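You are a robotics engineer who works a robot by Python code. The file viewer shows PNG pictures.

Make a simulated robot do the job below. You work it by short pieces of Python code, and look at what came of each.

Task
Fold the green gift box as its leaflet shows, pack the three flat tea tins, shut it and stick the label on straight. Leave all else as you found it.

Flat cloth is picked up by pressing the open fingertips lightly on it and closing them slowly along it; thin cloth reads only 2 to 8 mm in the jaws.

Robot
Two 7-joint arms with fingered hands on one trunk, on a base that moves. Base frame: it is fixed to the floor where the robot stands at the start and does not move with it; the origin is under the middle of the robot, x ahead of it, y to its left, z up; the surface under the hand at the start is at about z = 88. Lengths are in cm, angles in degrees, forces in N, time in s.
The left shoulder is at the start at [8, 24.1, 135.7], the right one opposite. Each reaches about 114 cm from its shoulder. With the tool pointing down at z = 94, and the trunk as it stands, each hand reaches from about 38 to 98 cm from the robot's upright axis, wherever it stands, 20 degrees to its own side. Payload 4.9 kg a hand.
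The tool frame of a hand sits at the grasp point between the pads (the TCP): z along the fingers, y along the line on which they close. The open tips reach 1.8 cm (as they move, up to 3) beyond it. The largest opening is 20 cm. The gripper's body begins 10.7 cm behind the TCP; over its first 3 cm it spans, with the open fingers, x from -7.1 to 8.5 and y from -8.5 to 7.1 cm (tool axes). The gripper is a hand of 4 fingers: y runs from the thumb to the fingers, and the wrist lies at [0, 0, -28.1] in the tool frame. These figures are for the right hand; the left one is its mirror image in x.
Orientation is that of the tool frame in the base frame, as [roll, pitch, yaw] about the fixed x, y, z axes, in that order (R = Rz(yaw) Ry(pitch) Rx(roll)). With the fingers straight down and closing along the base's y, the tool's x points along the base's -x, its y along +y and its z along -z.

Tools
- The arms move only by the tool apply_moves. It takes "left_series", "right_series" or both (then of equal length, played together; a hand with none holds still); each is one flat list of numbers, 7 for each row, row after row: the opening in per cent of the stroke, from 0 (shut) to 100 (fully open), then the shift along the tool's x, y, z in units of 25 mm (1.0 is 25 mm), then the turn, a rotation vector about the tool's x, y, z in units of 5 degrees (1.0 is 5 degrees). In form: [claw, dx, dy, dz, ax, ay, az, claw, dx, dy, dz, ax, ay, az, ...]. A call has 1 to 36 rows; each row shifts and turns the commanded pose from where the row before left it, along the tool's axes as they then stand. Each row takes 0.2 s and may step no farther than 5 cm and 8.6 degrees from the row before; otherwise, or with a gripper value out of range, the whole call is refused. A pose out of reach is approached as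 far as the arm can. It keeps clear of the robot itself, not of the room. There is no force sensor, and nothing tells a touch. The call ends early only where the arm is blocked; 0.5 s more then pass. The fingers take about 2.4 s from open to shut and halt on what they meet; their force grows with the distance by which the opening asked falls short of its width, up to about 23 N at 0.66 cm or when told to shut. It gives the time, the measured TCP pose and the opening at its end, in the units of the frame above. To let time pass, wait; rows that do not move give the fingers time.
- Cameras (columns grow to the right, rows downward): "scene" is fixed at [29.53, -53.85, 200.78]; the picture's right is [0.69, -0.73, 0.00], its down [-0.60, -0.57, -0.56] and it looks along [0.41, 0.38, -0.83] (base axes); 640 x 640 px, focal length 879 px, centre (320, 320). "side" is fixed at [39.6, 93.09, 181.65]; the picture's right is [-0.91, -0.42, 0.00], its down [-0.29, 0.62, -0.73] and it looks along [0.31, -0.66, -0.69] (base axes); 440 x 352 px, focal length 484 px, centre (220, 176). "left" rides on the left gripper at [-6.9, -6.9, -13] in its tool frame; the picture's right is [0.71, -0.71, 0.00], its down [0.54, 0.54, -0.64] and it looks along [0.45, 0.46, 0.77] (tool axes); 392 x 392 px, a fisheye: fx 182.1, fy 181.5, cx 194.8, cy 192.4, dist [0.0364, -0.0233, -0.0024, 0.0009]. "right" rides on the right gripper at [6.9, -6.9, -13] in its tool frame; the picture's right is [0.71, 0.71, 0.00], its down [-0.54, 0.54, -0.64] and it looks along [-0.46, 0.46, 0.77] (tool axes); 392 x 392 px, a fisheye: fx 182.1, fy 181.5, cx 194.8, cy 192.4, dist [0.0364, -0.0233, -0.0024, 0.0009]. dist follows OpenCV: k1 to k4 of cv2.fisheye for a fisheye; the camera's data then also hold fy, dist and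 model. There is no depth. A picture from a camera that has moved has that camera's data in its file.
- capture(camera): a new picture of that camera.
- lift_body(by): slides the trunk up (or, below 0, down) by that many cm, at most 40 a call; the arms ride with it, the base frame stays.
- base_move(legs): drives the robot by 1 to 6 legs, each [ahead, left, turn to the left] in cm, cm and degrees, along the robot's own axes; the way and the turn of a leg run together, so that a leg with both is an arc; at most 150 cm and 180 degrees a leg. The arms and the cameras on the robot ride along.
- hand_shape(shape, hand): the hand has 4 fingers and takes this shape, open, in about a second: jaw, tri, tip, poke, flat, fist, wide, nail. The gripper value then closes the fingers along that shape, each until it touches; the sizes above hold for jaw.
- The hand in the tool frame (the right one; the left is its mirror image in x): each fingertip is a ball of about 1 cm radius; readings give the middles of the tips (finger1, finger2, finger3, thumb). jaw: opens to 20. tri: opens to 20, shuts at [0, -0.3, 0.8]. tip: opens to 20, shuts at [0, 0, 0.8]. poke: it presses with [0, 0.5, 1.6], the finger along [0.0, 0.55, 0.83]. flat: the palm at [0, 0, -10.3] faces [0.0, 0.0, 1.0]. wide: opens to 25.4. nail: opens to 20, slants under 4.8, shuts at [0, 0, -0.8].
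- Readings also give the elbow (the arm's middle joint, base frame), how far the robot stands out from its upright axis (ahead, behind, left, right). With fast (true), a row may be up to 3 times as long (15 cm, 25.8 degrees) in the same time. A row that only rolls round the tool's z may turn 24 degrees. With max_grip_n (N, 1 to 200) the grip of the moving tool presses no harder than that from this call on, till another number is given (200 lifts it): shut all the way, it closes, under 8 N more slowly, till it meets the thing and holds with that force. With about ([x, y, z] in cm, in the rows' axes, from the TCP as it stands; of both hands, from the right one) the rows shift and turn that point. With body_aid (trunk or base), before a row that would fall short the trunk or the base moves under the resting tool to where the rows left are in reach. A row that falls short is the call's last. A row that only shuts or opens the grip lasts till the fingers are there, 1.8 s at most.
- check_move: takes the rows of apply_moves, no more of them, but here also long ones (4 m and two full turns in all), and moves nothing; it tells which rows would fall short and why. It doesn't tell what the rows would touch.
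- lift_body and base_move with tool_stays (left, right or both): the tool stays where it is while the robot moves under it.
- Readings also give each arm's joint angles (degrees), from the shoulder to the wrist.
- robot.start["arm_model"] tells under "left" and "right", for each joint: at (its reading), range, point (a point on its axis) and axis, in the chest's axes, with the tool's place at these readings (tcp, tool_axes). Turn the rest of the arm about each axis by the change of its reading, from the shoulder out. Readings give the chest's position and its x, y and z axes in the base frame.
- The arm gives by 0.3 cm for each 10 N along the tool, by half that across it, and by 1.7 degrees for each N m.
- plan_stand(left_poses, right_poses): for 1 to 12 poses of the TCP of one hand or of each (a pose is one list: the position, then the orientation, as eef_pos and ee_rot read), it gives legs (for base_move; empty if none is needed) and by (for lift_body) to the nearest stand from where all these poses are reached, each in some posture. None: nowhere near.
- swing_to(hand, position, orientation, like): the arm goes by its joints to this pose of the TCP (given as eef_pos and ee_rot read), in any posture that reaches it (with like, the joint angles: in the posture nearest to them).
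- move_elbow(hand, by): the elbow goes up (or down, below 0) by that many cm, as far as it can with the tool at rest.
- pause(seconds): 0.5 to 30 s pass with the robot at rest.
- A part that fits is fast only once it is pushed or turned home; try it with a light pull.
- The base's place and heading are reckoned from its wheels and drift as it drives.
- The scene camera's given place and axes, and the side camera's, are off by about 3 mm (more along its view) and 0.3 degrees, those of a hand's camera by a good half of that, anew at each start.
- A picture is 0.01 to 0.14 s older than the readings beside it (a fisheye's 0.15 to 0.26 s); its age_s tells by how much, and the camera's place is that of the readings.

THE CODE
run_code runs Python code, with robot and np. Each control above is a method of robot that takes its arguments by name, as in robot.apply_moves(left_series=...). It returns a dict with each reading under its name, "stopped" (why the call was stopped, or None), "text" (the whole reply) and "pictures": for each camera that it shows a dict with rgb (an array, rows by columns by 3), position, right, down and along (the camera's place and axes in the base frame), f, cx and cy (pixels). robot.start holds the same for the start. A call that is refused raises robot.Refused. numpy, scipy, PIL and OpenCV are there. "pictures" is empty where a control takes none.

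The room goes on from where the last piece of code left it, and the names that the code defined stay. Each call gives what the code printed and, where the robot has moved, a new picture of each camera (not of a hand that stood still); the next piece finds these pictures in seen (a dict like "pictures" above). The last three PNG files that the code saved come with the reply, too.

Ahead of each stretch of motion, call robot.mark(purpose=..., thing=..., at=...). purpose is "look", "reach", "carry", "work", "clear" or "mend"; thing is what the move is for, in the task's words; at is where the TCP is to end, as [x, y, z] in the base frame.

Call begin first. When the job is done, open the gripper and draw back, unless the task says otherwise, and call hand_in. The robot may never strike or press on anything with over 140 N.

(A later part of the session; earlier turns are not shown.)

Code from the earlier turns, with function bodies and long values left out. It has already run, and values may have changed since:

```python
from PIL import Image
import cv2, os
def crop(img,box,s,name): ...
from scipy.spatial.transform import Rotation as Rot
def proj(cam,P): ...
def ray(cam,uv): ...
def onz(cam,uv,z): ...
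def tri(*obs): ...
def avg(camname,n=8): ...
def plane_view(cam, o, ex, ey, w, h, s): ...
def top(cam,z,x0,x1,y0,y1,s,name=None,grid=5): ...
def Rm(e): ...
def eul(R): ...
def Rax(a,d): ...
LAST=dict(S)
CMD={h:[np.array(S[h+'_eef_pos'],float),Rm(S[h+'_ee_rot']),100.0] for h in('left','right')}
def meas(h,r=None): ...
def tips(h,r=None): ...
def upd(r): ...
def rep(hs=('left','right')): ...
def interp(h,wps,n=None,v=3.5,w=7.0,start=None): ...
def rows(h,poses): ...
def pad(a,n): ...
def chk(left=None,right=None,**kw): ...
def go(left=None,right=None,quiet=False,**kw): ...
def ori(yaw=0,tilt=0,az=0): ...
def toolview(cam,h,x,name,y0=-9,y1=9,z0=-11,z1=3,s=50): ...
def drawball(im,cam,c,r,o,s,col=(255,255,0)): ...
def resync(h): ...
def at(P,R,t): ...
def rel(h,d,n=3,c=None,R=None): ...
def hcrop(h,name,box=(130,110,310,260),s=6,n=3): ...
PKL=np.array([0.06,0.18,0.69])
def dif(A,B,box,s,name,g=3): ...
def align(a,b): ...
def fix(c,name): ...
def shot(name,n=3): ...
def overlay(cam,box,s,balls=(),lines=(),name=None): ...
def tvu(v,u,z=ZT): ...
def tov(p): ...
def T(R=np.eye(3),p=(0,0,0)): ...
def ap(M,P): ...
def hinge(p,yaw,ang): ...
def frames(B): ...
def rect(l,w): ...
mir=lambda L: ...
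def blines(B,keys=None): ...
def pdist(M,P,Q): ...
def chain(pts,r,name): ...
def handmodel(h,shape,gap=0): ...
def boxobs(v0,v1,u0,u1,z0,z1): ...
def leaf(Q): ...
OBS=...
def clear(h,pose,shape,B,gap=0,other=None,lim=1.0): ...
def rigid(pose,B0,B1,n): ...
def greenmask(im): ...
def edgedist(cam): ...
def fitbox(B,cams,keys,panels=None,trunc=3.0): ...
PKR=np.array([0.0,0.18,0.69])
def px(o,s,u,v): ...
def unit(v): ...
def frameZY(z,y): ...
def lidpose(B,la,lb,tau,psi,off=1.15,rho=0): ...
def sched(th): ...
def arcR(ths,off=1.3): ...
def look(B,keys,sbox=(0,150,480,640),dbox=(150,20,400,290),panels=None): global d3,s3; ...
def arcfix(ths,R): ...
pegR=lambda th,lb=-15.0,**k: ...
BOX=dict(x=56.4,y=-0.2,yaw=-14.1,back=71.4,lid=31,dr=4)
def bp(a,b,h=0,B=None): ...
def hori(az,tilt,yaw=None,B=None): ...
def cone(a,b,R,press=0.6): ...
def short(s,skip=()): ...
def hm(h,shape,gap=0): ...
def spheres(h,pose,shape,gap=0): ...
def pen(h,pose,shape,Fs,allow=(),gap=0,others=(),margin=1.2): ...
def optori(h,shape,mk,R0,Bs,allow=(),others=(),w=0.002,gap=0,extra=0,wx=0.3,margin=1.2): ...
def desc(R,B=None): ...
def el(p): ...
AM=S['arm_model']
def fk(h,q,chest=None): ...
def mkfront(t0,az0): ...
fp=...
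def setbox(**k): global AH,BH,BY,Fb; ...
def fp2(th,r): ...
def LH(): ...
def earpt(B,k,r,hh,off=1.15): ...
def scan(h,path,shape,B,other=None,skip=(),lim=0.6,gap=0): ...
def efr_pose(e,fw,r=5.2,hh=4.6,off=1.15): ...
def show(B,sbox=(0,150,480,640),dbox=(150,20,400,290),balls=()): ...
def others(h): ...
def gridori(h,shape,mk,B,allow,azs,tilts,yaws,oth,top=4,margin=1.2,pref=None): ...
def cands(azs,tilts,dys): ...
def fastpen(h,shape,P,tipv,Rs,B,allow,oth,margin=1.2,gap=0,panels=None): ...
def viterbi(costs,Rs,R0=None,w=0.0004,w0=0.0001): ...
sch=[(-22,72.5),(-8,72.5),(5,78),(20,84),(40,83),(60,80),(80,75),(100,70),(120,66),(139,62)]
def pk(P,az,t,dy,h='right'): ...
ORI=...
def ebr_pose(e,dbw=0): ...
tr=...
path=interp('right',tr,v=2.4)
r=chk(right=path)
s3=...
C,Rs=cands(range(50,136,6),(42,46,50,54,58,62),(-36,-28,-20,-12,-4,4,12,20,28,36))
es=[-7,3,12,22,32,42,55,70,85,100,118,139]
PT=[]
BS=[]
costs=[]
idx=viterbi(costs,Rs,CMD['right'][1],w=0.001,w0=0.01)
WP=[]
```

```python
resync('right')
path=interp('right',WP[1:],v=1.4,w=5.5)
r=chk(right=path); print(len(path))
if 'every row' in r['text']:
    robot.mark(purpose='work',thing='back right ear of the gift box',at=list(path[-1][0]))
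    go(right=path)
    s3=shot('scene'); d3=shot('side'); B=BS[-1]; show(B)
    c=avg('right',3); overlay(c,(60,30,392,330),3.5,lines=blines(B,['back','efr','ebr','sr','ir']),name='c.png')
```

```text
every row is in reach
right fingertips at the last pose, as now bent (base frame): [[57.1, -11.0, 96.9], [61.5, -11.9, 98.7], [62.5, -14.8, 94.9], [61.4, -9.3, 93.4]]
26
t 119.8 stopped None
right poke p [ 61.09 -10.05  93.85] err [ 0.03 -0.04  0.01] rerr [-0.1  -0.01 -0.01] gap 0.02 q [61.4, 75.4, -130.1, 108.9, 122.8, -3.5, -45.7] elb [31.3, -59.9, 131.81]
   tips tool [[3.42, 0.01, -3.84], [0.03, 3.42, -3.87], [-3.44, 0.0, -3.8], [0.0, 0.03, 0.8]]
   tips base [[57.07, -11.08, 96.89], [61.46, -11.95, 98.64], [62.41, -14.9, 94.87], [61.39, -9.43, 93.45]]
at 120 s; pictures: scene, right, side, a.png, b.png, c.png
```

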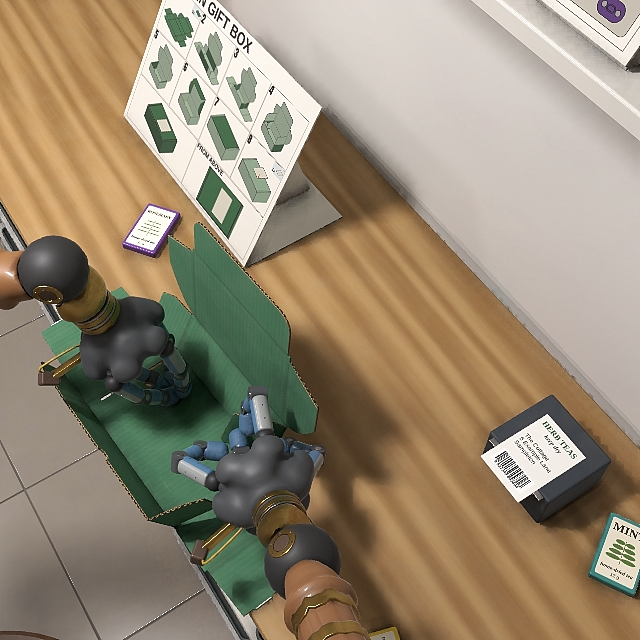

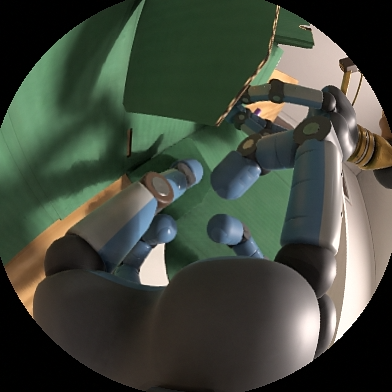

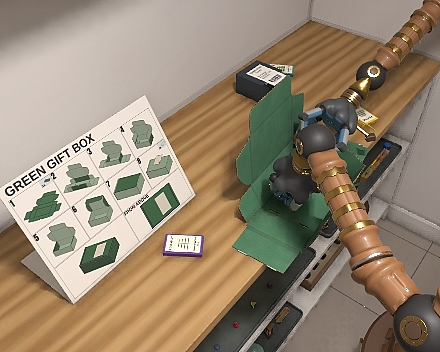

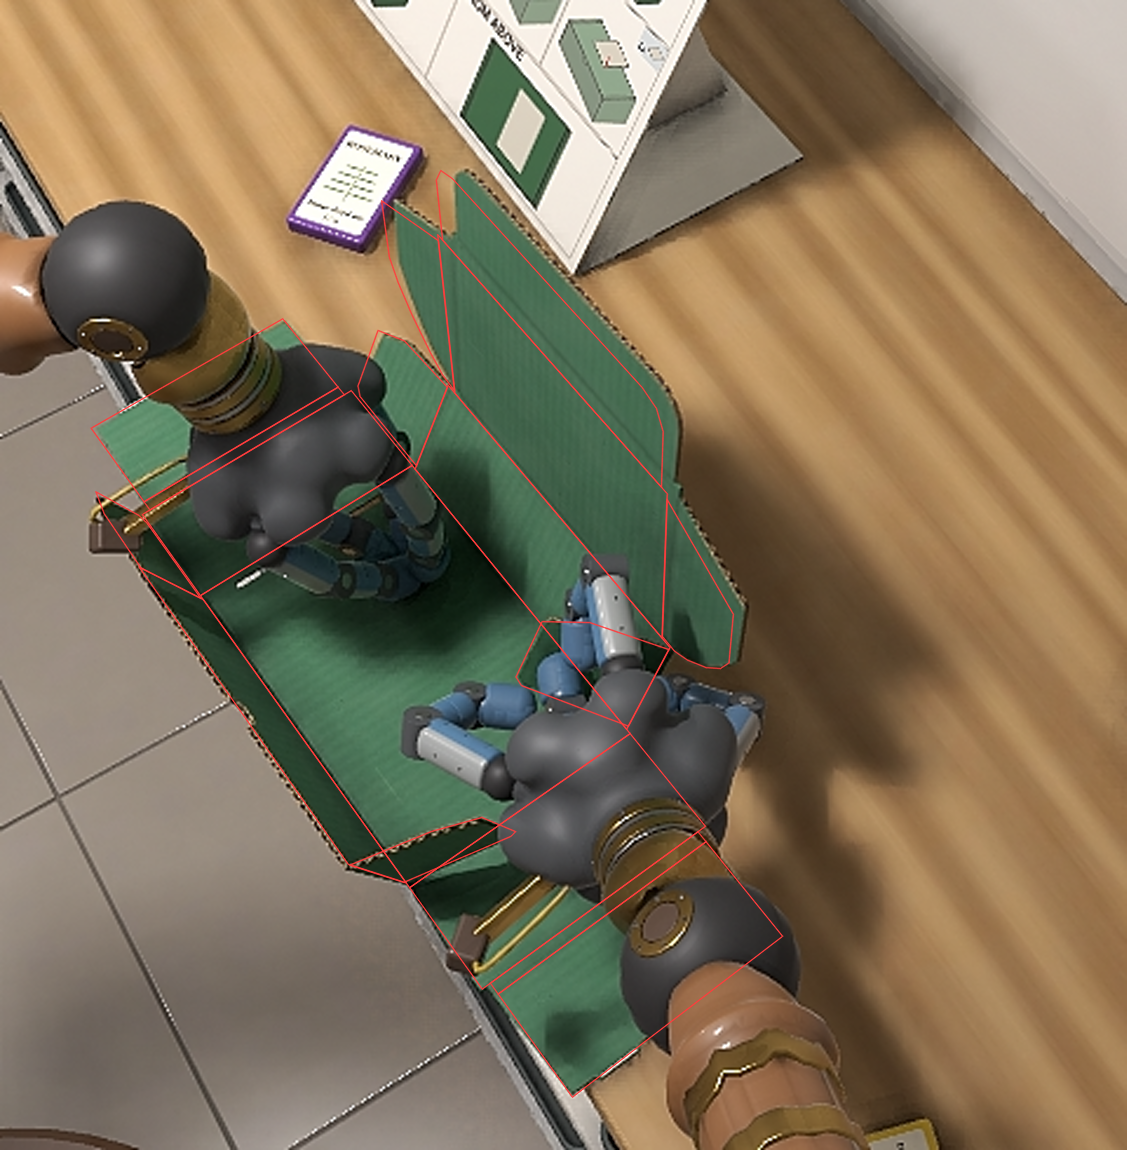

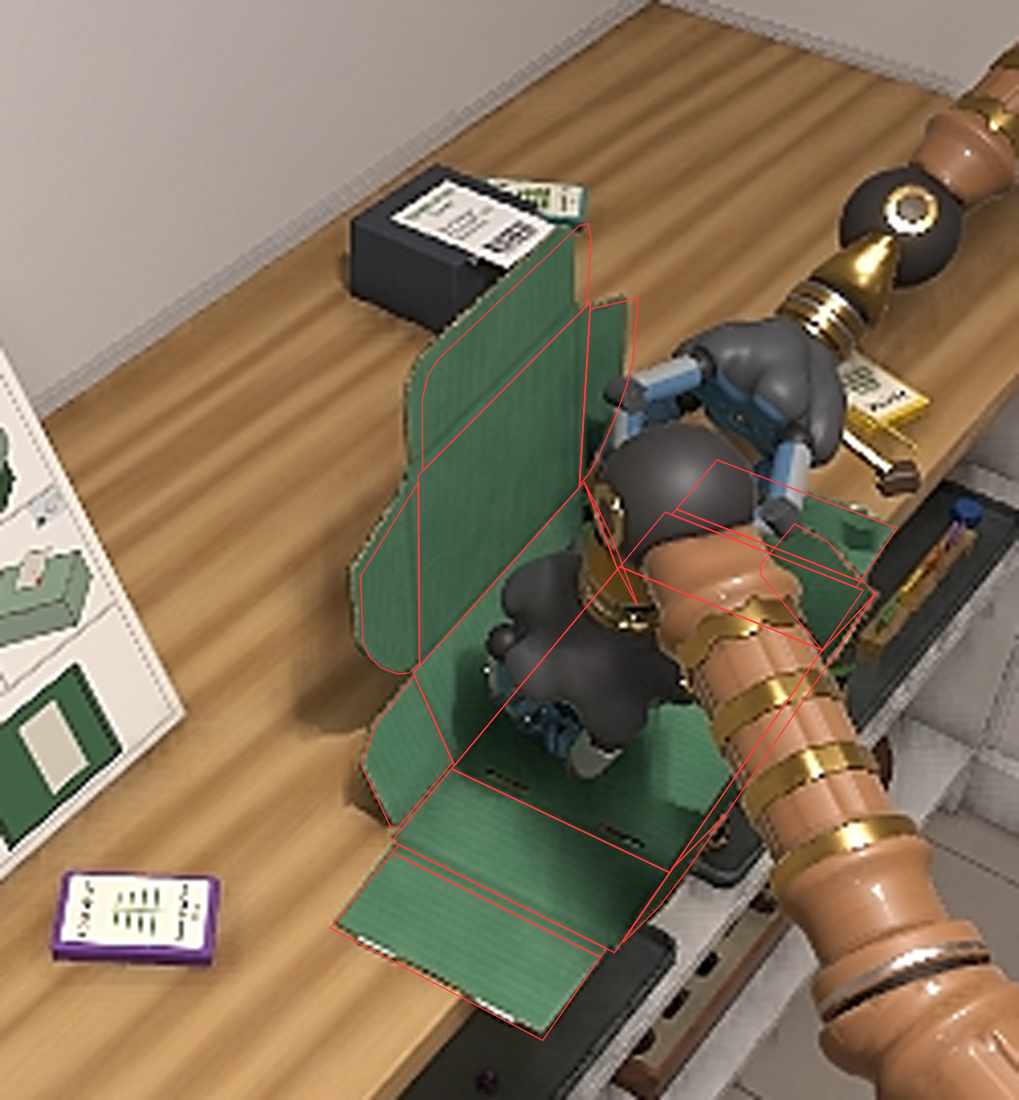

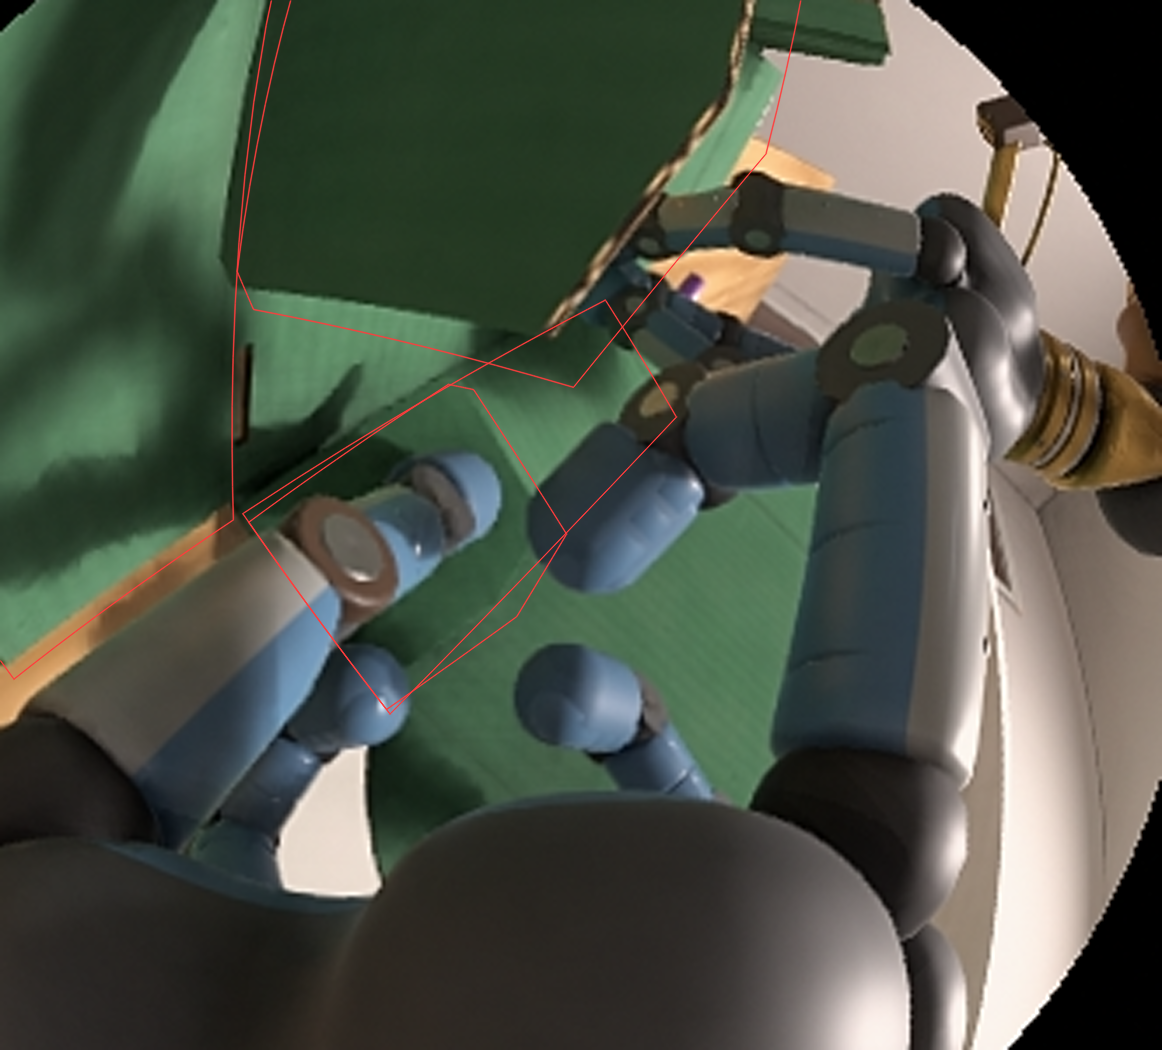

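```python
for a,b in[(-7.74,-12),(-7.74,-18.3),(-7.2,-22),(-7.2,-27),(-7.74,18.3),(-7.2,25),(0,0)]: print(a,b,np.round(tov(bp(a,b)),2))
print([c.cell_contents for c in OBS['table'].__closure__])
print([c.cell_contents for c in fp.__closure__])
top(s3,88.1,40,62,-32,-8,40,'c.png')
im=np.array(Image.open('c.png'))
for v in (0,):
    A=tvu(v,-25);Bq=tvu(v,10)
    cv2.line(im,(int((-8-A[1])*40),int((62-A[0])*40)),(int((-8-Bq[1])*40),int((62-Bq[0])*40)),(255,255,0),1)
Image.fromarray(im).save('c.png')
```

```text
-7.74 -12 [-2.89 -0.27 88.  ]
-7.74 -18.3 [-2.46 -6.56 88.  ]
-7.2 -22 [ -1.66 -10.21  88.  ]
-7.2 -27 [ -1.32 -15.2   88.  ]
-7.74 18.3 [-4.98 29.96 88.  ]
-7.2 25 [-4.9  36.68 88.  ]
0 0 [ 4.   12.23 88.  ]
[-120, 120, 0, 60, 83, 88]
[10, 22]
at 120 s; pictures: c.png
```

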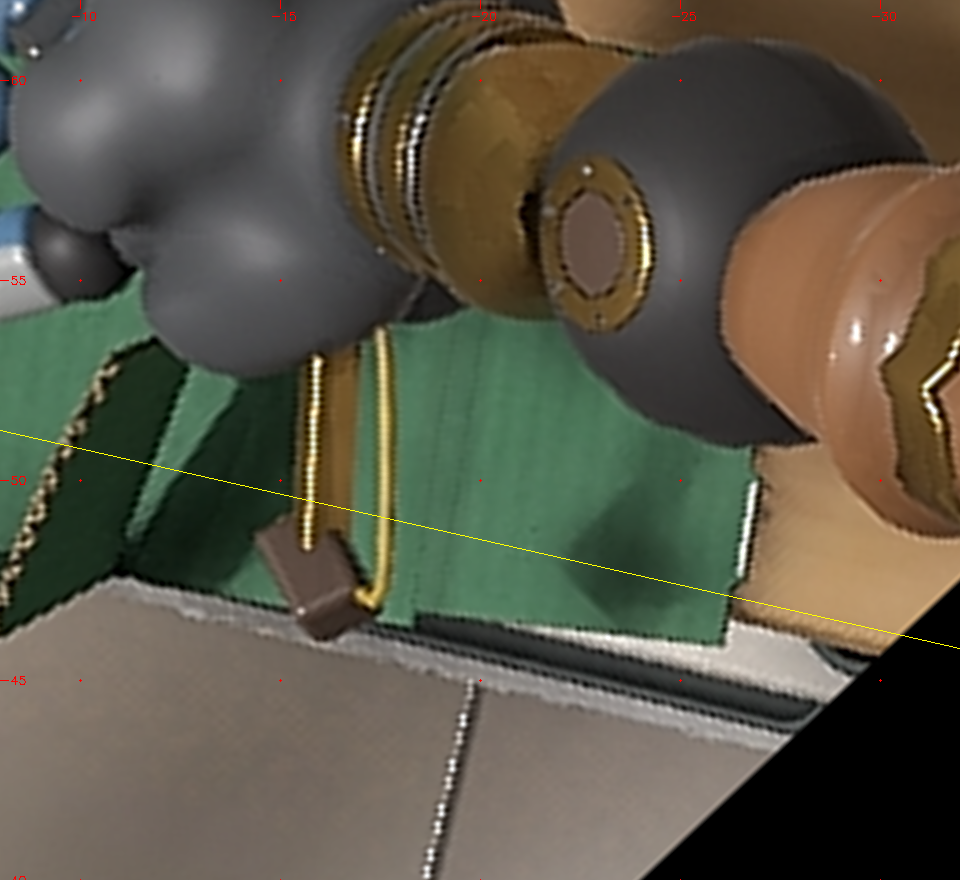

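```python
WPE=WP; esE=es
setbox(ebr=70,back=65)
def sidept(B,k,r,a,off=1.15):
    sg=1 if k[1]=='r' else -1
    return ap(frames(B)[k],[r,sg*a,-off])
print(sidept(BOX,'sr',6,-6.7)-bp(-6.7,-17.9,-1.05))
def earat(s):   # ear angle forced by the side wall
    return np.interp(s,[50,70,90,100],[70,80,89,112])
C,Rs=cands(range(-10,91,10),(30,36,42,48,54,60,66),(-60,-45,-30,-15,0,15,30,45,60))
ss=[0,8,18,30,45,60,75,88,96]; PT=[];BS=[];costs=[]
for s in ss:
    B=dict(BOX,sr=s,efr=earat(s),ebr=earat(s)); P=sidept(B,'sr',6.1,np.interp(s,[0,12,30,96],[-6.7,-6.6,-6.0,-5.6])); PT.append(P); BS.append(B)
    c=fastpen('right','poke',P,PKR,Rs,B,[('th','sr'),('th_tip','table'),('th_tip','efr'),('th_tip','pr')],others('left'),margin=1.2,panels=['efr','front','sr','pr','ir'])
    wr=P+np.array(Rs)@np.array([0,0,-28.8]); c+=0.05*np.maximum(29-wr[:,0],0)**2
    costs.append(c)
idx=viterbi(costs,Rs,hori(60,50,60),w=0.001,w0=0.00005)
WP=[]
for e,P,B,i,c in zip(ss,PT,BS,idx,costs):
    W=[at(P,Rs[i],PKR),Rs[i],100]; WP.append(W); print(e,C[i],round(c[i],2),W[0].round(1),(W[0]-28.1*W[1][:,2]).round(0),clear('right',W,'poke',B,other=LH(),lim=1.3))
```

```text
[0. 0. 0.]
0 (0, 48, 15) 0.6 [ 47.  -17.1  87.3] [ 26. -14. 106.] th/sr:0.0 th_tip/sr:-0.4 th/pr:0.8 th_tip/pr:0.4 th/ir:1.3 th_tip/ir:1.0 th_tip/table:0.4
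8 (0, 48, 15) 1.0 [ 47.1 -17.2  88.1] [ 26. -14. 107.] f1/front:1.2 f1/efr:1.2 th/sr:-0.0 th_tip/sr:-0.4 th/pr:0.7 th_tip/pr:0.3 f3/ir:0.7 f3_tip/ir:1.1 th/ir:1.2 th_tip/ir:1.0 th_tip/table:0.3
18 (20, 60, -15) 1.93 [ 47.3 -17.4  89.1] [ 23. -22. 103.] f1/front:1.2 f1/efr:1.2 th/sr:0.2 th_tip/sr:-0.1 th/pr:0.7 th_tip/pr:0.4 th/ir:1.0 th_tip/ir:0.9 th_tip/table:0.4
30 (40, 66, 0) 1.01 [ 47.8 -17.4  90.3] [ 26. -31. 102.] th/sr:0.6 th_tip/sr:-0.0 th/pr:0.7 th_tip/pr:0.5 f2_tip/ir:1.1 f3_tip/ir:1.2 th/ir:0.8 th_tip/ir:0.8 th_tip/table:1.2
45 (40, 60, 15) 0.51 [ 48.  -16.7  91.8] [ 27. -29. 106.] th/sr:0.9 th_tip/sr:-0.0 th/pr:0.9 th_tip/pr:0.5 f2_tip/ir:0.8 th/ir:1.0 th_tip/ir:1.0
60 (40, 60, 30) 0.51 [ 48.3 -15.7  93. ] [ 27. -28. 107.] th_tip/sr:-0.0 th_tip/pr:0.6 f2_tip/ir:0.6 th_tip/ir:1.1
75 (50, 66, 45) 0.0 [ 48.7 -14.5  93.9] [ 29. -31. 105.] th_tip/sr:-0.0 th_tip/pr:0.6 f2_tip/ir:1.3 th_tip/ir:1.2
88 (50, 66, 45) 0.0 [ 49.  -13.2  94.3] [ 30. -30. 106.] th_tip/efr:0.4 th_tip/sr:-0.0 th_tip/pr:0.6 f2/ir:1.3 th_tip/ir:1.2
96 (50, 66, 45) 0.0 [ 49.2 -12.4  94.5] [ 30. -29. 106.] th_tip/efr:0.6 th_tip/sr:-0.0 th_tip/pr:0.6 f2/ir:1.3 th_tip/ir:1.2
at 120 s; pictures: none, as the robot has not moved
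```

```python
C,Rs=cands(range(-10,101,10),(24,30,36,42,48,54,60,66),(-60,-45,-30,-15,0,15,30,45,60))
ST=[(0,0,6.1,-6.8),(8,0,7.0,-6.8),(14,0,9.5,-6.5),(20,0,12,-6.4),(28,0,13.6,-6.2),(38,0,13.6,-5.5),(52,0,13.2,-4.5),(68,0,13,-3.5),(84,4,13,-3),(95,25,13,-2.5),(98,55,13,-2.5)]
def sideB(s,ph,sd='r',B0=None): 
    B0=B0 or BOX; d={'s'+sd:s,'p'+sd:ph/2,'i'+sd:ph/2}
    for k in('ef'+sd,'eb'+sd): d[k]=max(B0.get(k,0),earat(s))
    return dict(B0,**d)
def sidetip(B,r,a,sd='r',off=1.15): return sidept(B,'s'+sd,r,a,off) if r<7.8 else sidept(B,'i'+sd,r-8.15,a,off)
PT=[];BS=[];costs=[]
for s,ph,r,a in ST:
    B=sideB(s,ph); P=sidetip(B,r,a); PT.append(P); BS.append(B)
    c=fastpen('right','poke',P,PKR,Rs,B,[('th','sr'),('th_tip','table'),('th','pr'),('th','ir')],others('left'),margin=1.2,panels=['efr','front','sr','pr','ir','dr','lid','ebr'])
    wr=P+np.array(Rs)@np.array([0,0,-28.8]); c+=0.05*np.maximum(29-wr[:,0],0)**2
    costs.append(c)
idx=viterbi(costs,Rs,hori(60,50,60),w=0.001,w0=0.00005)
WP=[]
for e,P,B,i,c in zip(ST,PT,BS,idx,costs):
    W=[at(P,Rs[i],PKR),Rs[i],100]; WP.append(W); print(e,C[i],round(c[i],2),W[0].round(1),(W[0]-28.1*W[1][:,2]).round(0),clear('right',W,'poke',B,other=LH(),lim=1.3))
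```

```text
(0, 0, 6.1, -6.8) (50, 66, 45) 0.13 [ 47.1 -17.7  87.1] [ 28. -35.  99.] th/sr:0.0 th_tip/sr:-0.2 th/pr:-0.2 th_tip/pr:-0.2 th/ir:-0.3 th_tip/ir:-0.0 th/table:1.2 th_tip/table:0.5
(8, 0, 7.0, -6.8) (50, 60, 45) 0.03 [ 47.  -18.7  88.2] [ 29. -35. 102.] th/sr:0.8 th_tip/sr:-0.0 th/pr:0.3 th_tip/pr:-0.1 th/ir:-0.2 th_tip/ir:-0.1 th/table:1.1 th_tip/table:0.4
(14, 0, 9.5, -6.5) (50, 54, 45) 0.09 [ 47.  -21.1  89.6] [ 30. -36. 106.] th_tip/sr:1.2 th_tip/pr:0.6 f3_tip/ir:1.2 th/ir:-0.4 th_tip/ir:-0.2 th_tip/table:0.6
(20, 0, 12, -6.4) (50, 54, 45) 0.0 [ 46.7 -23.2  91.4] [ 30. -38. 108.] f3_tip/ir:1.2 th/ir:-0.1 th_tip/ir:-0.0
(28, 0, 13.6, -6.2) (50, 48, 45) 0.0 [ 46.8 -24.1  93.8] [ 31. -38. 113.] th/ir:0.1 th_tip/ir:0.0
(38, 0, 13.6, -5.5) (50, 42, 45) 0.0 [ 47.7 -23.1  96. ] [ 34. -35. 117.] th/ir:0.3 th_tip/ir:-0.0
(52, 0, 13.2, -4.5) (50, 42, 45) 0.0 [ 49.1 -20.9  98.2] [ 35. -33. 119.] th/ir:0.7 th_tip/ir:-0.0
(68, 0, 13, -3.5) (50, 42, 45) 0.0 [ 50.5 -18.  100.2] [ 36. -30. 121.] f2_tip/ir:1.2 th/ir:1.3 th_tip/ir:-0.0
(84, 4, 13, -3) (50, 42, 45) 0.0 [ 51.6 -14.3 101.4] [ 37. -27. 122.] th_tip/ir:-0.0
(95, 25, 13, -2.5) (50, 42, 45) 0.0 [ 52.8 -10.  101.4] [ 39. -22. 122.] th_tip/ir:-0.0
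(98, 55, 13, -2.5) (50, 42, 45) 0.0 [53.2 -7.  99.7] [ 39. -19. 121.] th_tip/ir:0.0
at 120 s; pictures: none, as the robot has not moved
```

```python
WPS=WP
resync('right')
tr=[WPE[-2],WPE[-3],WPE[-4],pk(earpt(dict(BOX,ebr=62),'ebr',6.6,3.9),98,58,6),pk(bp(1.0,-19.5,6.0),86,55,18),pk(bp(-5,-20,5.2),68,56,35),pk(bp(-10,-19.6,1.8),54,62,45),pk(bp(-10.6,-18.8,-1.5),50,66,45),pk(bp(-8.7,-18.2,-1.9),50,67,45),pk(bp(-6.95,-18.0,-1.9),50,67,45)]
path=interp('right',tr,v=2.4)
scan('right',path[4:],'poke',BOX,LH(),lim=0.9)
lift=interp('right',WPS[:10],v=1.6,w=5.5,start=path[-1]); print(len(path),len(lift))
r=chk(right=path+lift[:36-len(path)])
```

```text
0 [ 58.7 -13.4  93.9] th/ebr:-0.7 th_tip/ebr:-0.9
1 [ 58.5 -13.9  93.7] th/ebr:-0.3 th_tip/ebr:-0.9
2 [ 58.4 -14.4  93.6] th/ebr:0.3 th_tip/ebr:-1.1
3 [ 58.6 -15.4  93.7] th_tip/ebr:-0.9
4 [ 59.2 -17.   94.1] th_tip/ebr:0.7
16 [ 46.  -17.6  86.3] th_tip/sr:0.8
17 [ 47.  -17.7  86.3] th/sr:0.7 th_tip/sr:0.7 th/pr:0.6 th_tip/pr:0.7 f3_tip/ir:0.7 th/ir:0.6 th_tip/ir:0.8 th_tip/table:0.6
22 22
right hand would fall short: row 18, 19, 20 (row 18: joint 1, 3 at its end (1 is at the shoulder); short by 0.9 cm and 2.0 degrees; another posture of the arm reaches the last pose; with body_aid the robot looks for a place from which the rows are in reach)
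right fingertips at the last pose, as now bent (base frame): [[45.0, -20.4, 100.5], [47.7, -18.1, 103.8], [51.0, -21.7, 103.8], [50.2, -19.0, 98.8]]
at 120 s; pictures: scene, side
```

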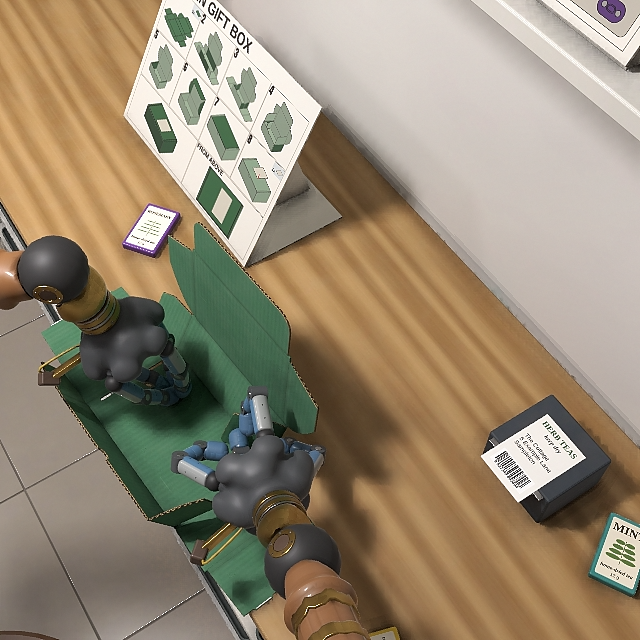

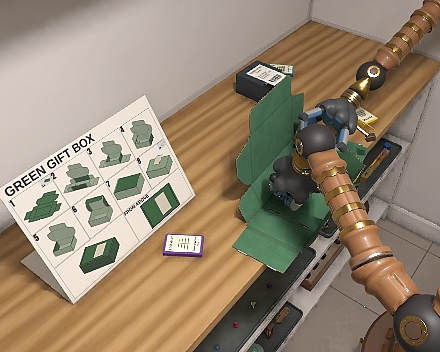

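```python
tr=[WPE[-2],WPE[-3],WPE[-4],pk(earpt(dict(BOX,ebr=62),'ebr',6.6,3.9),98,58,6),pk(bp(1.0,-19.5,6.0),86,55,18),pk(bp(-4.8,-20,5.0),72,56,35),pk(bp(-8.9,-19.6,2.2),60,59,45),pk(bp(-9.5,-19.0,-0.6),57,62,45),pk(bp(-8.6,-18.4,-1.85),54,65,45),pk(bp(-6.95,-18.0,-1.9),51,67,45)]
path=interp('right',tr,v=2.0)
scan('right',path[9:],'poke',BOX,LH(),lim=0.9)
lift=interp('right',WPS[:10],v=1.6,w=5.5,start=path[-1]); print(len(path),len(lift))
r=chk(right=path+lift[:36-len(path)])
```

```text
10 [ 44.5 -18.5  88.5] th_tip/sr:0.5
12 [ 46.1 -17.7  86.3] th_tip/sr:0.8 f3_tip/ir:0.8
13 [ 47.  -17.7  86.3] th/sr:0.7 th_tip/sr:0.7 th/pr:0.6 th_tip/pr:0.7 f3_tip/ir:0.7 th/ir:0.6 th_tip/ir:0.8 th_tip/table:0.6
23 22
right hand would fall short: row 21, 22 (row 21: joint 1, 3 at its end (1 is at the shoulder); short by 1.2 cm and 2.0 degrees; another posture of the arm reaches the last pose; with body_aid the robot looks for a place from which the rows are in reach)
right fingertips at the last pose, as now bent (base frame): [[44.5, -21.5, 99.8], [47.1, -19.1, 103.1], [50.4, -22.7, 103.0], [49.7, -20.1, 98.0]]
at 120 s; pictures: scene, side
```

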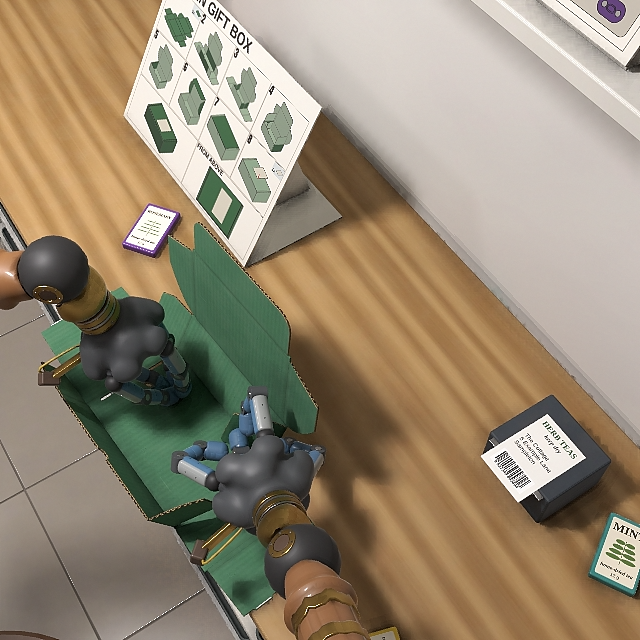

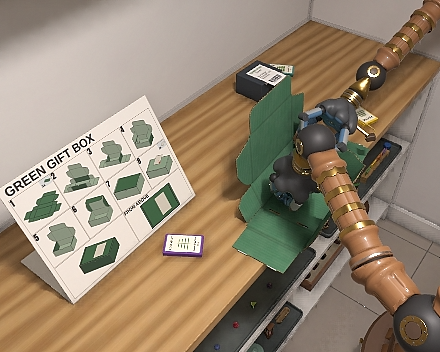

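```python
from scipy.optimize import least_squares
LIM=np.array(robot.start['arm_model']['right']['range'])
print([k for k in LAST.keys()])
def curq(h): return np.array([v for k,v in LAST.items() if h in k and 'joint' in k][0],float)
def ik(h,pose,q0,wq=0.002,fix=None,chest=None):
    def res(q):
        p,R,_=fk(h,q,chest); r=np.r_[p-pose[0],np.degrees(Rot.from_matrix(R@pose[1].T).as_rotvec())*0.3,wq*(q-q0)]
        if fix: r=np.r_[r,(q[fix[0]]-fix[1])*1.0]
        return r
    s=least_squares(res,np.clip(q0,LIM[:,0]+.1,LIM[:,1]-.1),bounds=(LIM[:,0],LIM[:,1]),max_nfev=60); return s.x,np.linalg.norm(s.fun[:6])
def family(h,pose,q0,vals=range(-145,10,15),j=2):
    for v in vals:
        q,e=ik(h,pose,q0,fix=(j,v))
        if e<0.3: print(v,q.round(0),'elbow',fk(h,q)[2][3].round(0))
print(curq('right'))
family('right',path[-1],np.array([60,50,-100,120,60,-40,0.]))
print(); family('right',path[-3],np.array([60,50,-100,120,60,-40,0.]))
print(); family('right',WPS[9],np.array([60,50,-100,120,60,-40,0.]))
```

```text
['stopped', 'text', 'time_s', 'left_eef_pos', 'left_ee_rot', 'left_finger_gap', 'left_shape', 'left_fingertips', 'left_joint angles', 'left_elbow', 'right_eef_pos', 'right_ee_rot', 'right_finger_gap', 'right_shape', 'right_fingertips', 'right_joint angles', 'right_elbow', 'trunk travel left (down, up)', 'robot x, y, heading', 'stands out', 'chest position', 'chest axes', 'pictures', 'arm_model', "left joints allow a turn about the tool's z of", "right joints allow a turn about the tool's z of"]
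[  61.4   75.4 -130.1  108.9  122.8   -3.5  -45.7]
-25 [  83.  -36.  -25.  114.   51.  -97. -148.] elbow [  7.  -1. 107.]
-10 [  48.  -30.  -10.  114.   62.  -80. -136.] elbow [ -4. -10. 105.]
5 [  19.  -29.    5.  114.   69.  -66. -130.] elbow [ -9. -18. 105.]

-25 [  83.  -36.  -25.  117.   47. -104. -148.] elbow [  7.  -1. 107.]
-10 [  51.  -30.  -10.  117.   58.  -88. -136.] elbow [ -3.  -9. 105.]
5 [  23.  -29.    5.  117.   65.  -75. -129.] elbow [ -9. -17. 105.]

-145 [  37.  104. -145.  138.   -8.  -45.   69.] elbow [ 44. -49. 154.]
-130 [  57.   86. -130.  138.   12.  -46.   28.] elbow [ 35. -60. 140.]
-55 [ 65. -24. -55. 138.  15. -99. -97.] elbow [  4.  -8. 104.]
-40 [ 43. -16. -40. 138.  20. -95. -86.] elbow [  3. -16. 102.]
-25 [ 25. -13. -25. 138.  22. -93. -81.] elbow [  3. -20. 101.]
-10 [  8. -12. -10. 138.  23. -92. -77.] elbow [  3. -23. 101.]
5 [ -9. -12.   5. 138.  25. -90. -74.] elbow [  3. -25. 101.]
at 120 s; pictures: none, as the robot has not moved
```

```python
def allik(h,pose,n=60,seed=0,chest=None):
    rng=np.random.default_rng(seed); out=[]
    for i in range(n):
        q0=LIM[:,0]+rng.random(7)*(LIM[:,1]-LIM[:,0]); q,e=ik(h,pose,q0,wq=0.0005,chest=chest)
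        if e<0.15: out.append((q,fk(h,q,chest)[2][3]))
    out.sort(key=lambda t:t[1][2]); return out
last=None
for q,e in allik('right',path[-3],80):
    if last is None or np.abs(q-last).max()>12: print(q.round(0),e.round(0)); last=q
print(AM['right']['axis'],AM['right']['point'],AM['right']['at'],LAST['chest position'],LAST['stands out'])
```

```text
[  30.  -29.    1.  117. -116.   78.   49.] [ -8. -15. 105.]
[  43.  -29.   -6.  117.   61.  -84. -134.] [ -5. -11. 105.]
[  49.  -30.   -9.  117. -121.   87.   44.] [ -4. -10. 105.]
[  13.  -30.   10.  117. -113.   70.   53.] [-11. -21. 105.]
[  53.  -30.  -11.  117. -122.   89.   43.] [ -3.  -9. 105.]
[   8.  -30.   13.  117.   68.  -67. -126.] [-11. -23. 105.]
[ -15.  -34.   23.  117.   73.  -55. -121.] [-13. -31. 107.]
[ -17.  -35.   24.  117. -106.   53.   60.] [-13. -32. 107.]
[ -21.  -36.   26.  117.   75.  -50. -119.] [-13. -34. 107.]
[ -27.  -38.   28.  117. -104.   46.   62.] [-13. -37. 108.]
[  96.  -40.  -29.  117.   39. -110. -155.] [ 13.   1. 109.]
[ -47.  -45.   32.  117.   80.  -31. -112.] [-11. -47. 112.]
[-47. -46.  32. 117. -99.  30.  68.] [-11. -47. 112.]
[ -48.  -46.   32.  117.   81.  -30. -112.] [-10. -48. 112.]
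[ -66.  -55.   32.  117.   84.  -12. -106.] [ -4. -56. 117.]
[-77. -60.  31. 117.  48.  -1. -63.] [  1. -61. 121.]
[-77. -61.  31. 117.  18.  -1. -33.] [  2. -61. 121.]
[-78. -61.  31. 117. -54.  -1.  40.] [  2. -61. 121.]
[[0.0046, -0.0008, -1.0], [-0.9378, -0.3471, -0.0041], [0.3396, -0.915, -0.2177], [0.0163, -0.2257, 0.9741], [0.6511, 0.7417, 0.1609], [0.7508, -0.6605, 0.0067], [0.0081, -0.0008, -1.0]] [[7.32, -23.98, 11.1], [7.37, -23.99, 0.07], [11.93, -36.27, -2.85], [26.45, -63.53, -9.41], [38.2, -56.34, -7.94], [56.47, -35.52, -3.43], [56.53, -35.53, -10.43]] [69.69, 77.29, -86.61, 119.51, 80.34, -98.99, -41.33] [0.46, -0.14, 145.76] [68.2, 30.0, 50.1, 68.5]
at 120 s; pictures: none, as the robot has not moved
```

```python
def wristd(h,path): 
    sh=np.array(LAST['chest position'][:2])+np.array([7.35,24 if h=='left' else -24]); return [round(float(np.linalg.norm((P[0]-28.1*P[1][:,2])[:2]-sh)),1) for P in path]
tr=[WPE[-2],WPE[-3],WPE[-4],pk(earpt(dict(BOX,ebr=62),'ebr',6.6,3.9),98,58,6),pk(bp(1.0,-19.5,6.0),86,55,18),pk(bp(-4.8,-20,5.0),74,56,35),pk(bp(-9.0,-19.6,2.2),65,59,45),pk(bp(-9.7,-19.0,-0.6),63,62,45),pk(bp(-8.7,-18.4,-1.8),60,65,45),pk(bp(-6.95,-18.0,-1.8),55,67,45)]
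path=interp('right',tr,v=2.0)
bad=scan('right',path[9:],'poke',BOX,LH(),lim=0.9); print(wristd('right',path))
lift=interp('right',WPS[:10],v=1.6,w=5.5,start=path[-1]); print(len(path),len(lift))
r=chk(right=path+lift[:36-len(path)])
```

```text
10 [ 44.3 -18.5  88.4] th_tip/sr:0.7
12 [ 46.1 -17.8  86.4] th_tip/sr:0.7 th/pr:0.9 f3_tip/ir:0.8 th/ir:0.8
13 [ 47.  -17.7  86.4] th/sr:0.7 th_tip/sr:0.6 th/pr:0.5 th_tip/pr:0.6 f3_tip/ir:0.8 th/ir:0.4 th_tip/ir:0.7 th_tip/table:0.6
[44.7, 46.4, 48.6, 51.0, 52.5, 52.4, 52.5, 53.0, 53.8, 52.3, 49.7, 46.7, 43.9, 40.9, 37.9, 35.1, 32.2, 29.6, 27.7, 26.6, 25.7, 24.9, 24.6]
23 23
right hand would fall short: row 24, 25, 26 (row 24: joint 1, 3 at its end (1 is at the shoulder); short by 0.3 cm and 3.0 degrees; another posture of the arm reaches the last pose; with body_aid the robot looks for a place from which the rows are in reach)
right fingertips at the last pose, as now bent (base frame): [[44.0, -22.2, 99.1], [46.7, -19.9, 102.4], [50.0, -23.5, 102.4], [49.2, -20.8, 97.4]]
at 120 s; pictures: scene, side
```

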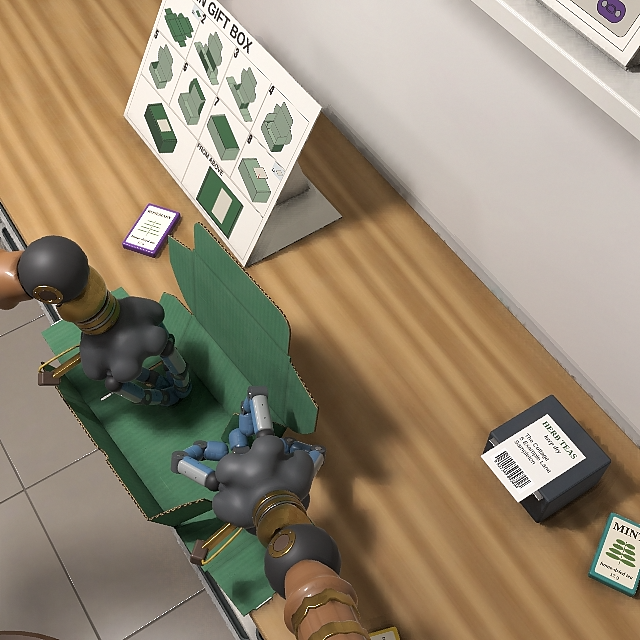

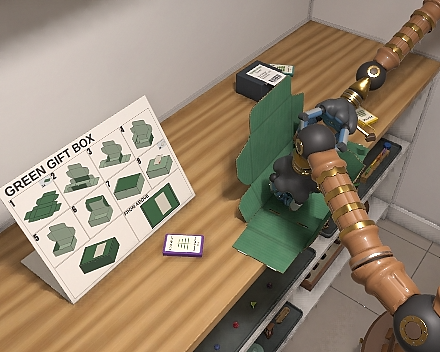

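```python
tr[-1]=pk(bp(-6.95,-18.0,-1.8),57,67,45)
path=interp('right',tr,v=2.0)
ST=[(0,0,6.1,-6.85),(8,0,7.0,-6.85),(14,0,9.3,-6.5),(20,0,11.6,-6.4),(28,0,13.0,-6.1),(38,0,13.2,-5.4),(52,0,13.0,-4.5),(68,0,12.9,-3.5),(84,4,12.9,-3),(95,25,12.9,-2.5)]
OS=[(57,67,45),(58,63,45),(59,58,45),(60,55,45),(60,50,45),(60,45,45),(58,43,45),(56,42,45),(54,42,45),(52,42,45)]
WPS=[];BS=[]
for (s,ph,r_,a),o in zip(ST,OS):
    B=sideB(s,ph); W=pk(sidetip(B,r_,a),*o); WPS.append(W); BS.append(B); print(s,clear('right',W,'poke',B,other=LH(),lim=0.9))
lift=interp('right',WPS,v=1.6,w=5.5,start=path[-1]); print(wristd('right',lift))
scan('right',path[9:],'poke',BOX,LH(),lim=0.9)
r=chk(right=path+lift[:36-len(path)])
if 'every row' in r['text']:
    robot.mark(purpose='reach',thing='right side wall of the gift box',at=list(path[-1][0]))
    go(right=path); s3=shot('scene'); d3=shot('side')
    B2=fitbox(BOX,[s3,d3],['x','y','yaw'],['il','ir','sl','sr'],trunc=1.5)
    B2=fitbox(B2,[s3,d3],['back','lid'],['ebl','tuck','dl','dr'],trunc=1.5); print(B2); show(B2)
    c=avg('right',3); overlay(c,(60,30,392,330),3.5,lines=blines(B2,['front','efr','ebr','sr','ir']),name='c.png')
```

```text
0 th/sr:0.1 th_tip/sr:-0.1 th/pr:-0.3 th_tip/pr:-0.2 th/ir:-0.3 th_tip/ir:-0.1 th_tip/table:0.6
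8 th_tip/sr:0.0 th/pr:0.4 th_tip/pr:0.0 th/ir:-0.2 th_tip/ir:-0.1 th/table:0.8 th_tip/table:0.5
14 th_tip/pr:0.5 th/ir:-0.2 th_tip/ir:-0.0 th_tip/table:0.6
20 th/ir:-0.1 th_tip/ir:0.0
28 th/ir:0.1 th_tip/ir:-0.0
38 th/ir:0.3 th_tip/ir:-0.0
52 th/ir:0.8 th_tip/ir:-0.0
68 th_tip/ir:-0.0
84 th_tip/ir:-0.0
95 th_tip/ir:-0.0
[25.6, 26.4, 27.3, 28.2, 29.0, 29.7, 30.1, 30.5, 30.8, 31.1, 31.0, 30.9, 30.9, 30.9, 30.9, 30.9, 30.8, 30.8, 30.8, 31.0, 31.2, 31.3]
10 [ 44.3 -18.5  88.4] th_tip/sr:0.7
12 [ 46.1 -17.8  86.4] th_tip/sr:0.7 th/pr:0.9 th_tip/pr:0.9 f3_tip/ir:0.8 th/ir:0.8
13 [ 47.1 -17.7  86.4] th/sr:0.7 th_tip/sr:0.6 th/pr:0.4 th_tip/pr:0.6 f3_tip/ir:0.8 th/ir:0.4 th_tip/ir:0.7 th_tip/table:0.6
every row is in reach
right fingertips at the last pose, as now bent (base frame): [[44.9, -21.7, 99.8], [47.1, -19.1, 103.1], [50.9, -22.3, 103.1], [49.8, -19.7, 98.1]]
t 125.0 stopped None
right poke p [ 46.99 -17.52  86.4 ] err [-0.07  0.21  0.05] rerr [-0.19 -0.03  0.06] gap 0.02 q [107.1, 55.1, -146.1, 113.1, 122.5, -8.6, -141.4] elb [0.17, -57.94, 117.34]
   tips tool [[3.42, 0.01, -3.84], [0.03, 3.42, -3.87], [-3.44, 0.0, -3.8], [0.03, 0.0, 0.92]]
   tips base [[42.2, -19.24, 85.68], [43.42, -17.84, 90.12], [47.1, -21.03, 90.14], [47.53, -16.88, 86.02]]
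{'x': 57.04, 'y': -0.41, 'yaw': -8.89, 'back': 58.49, 'lid': 26.25, 'dr': 4, 'front': 69.5, 'efr': 70, 'ebr': 70}
at 125 s; pictures: scene, right, side, a.png, b.png, c.png
```

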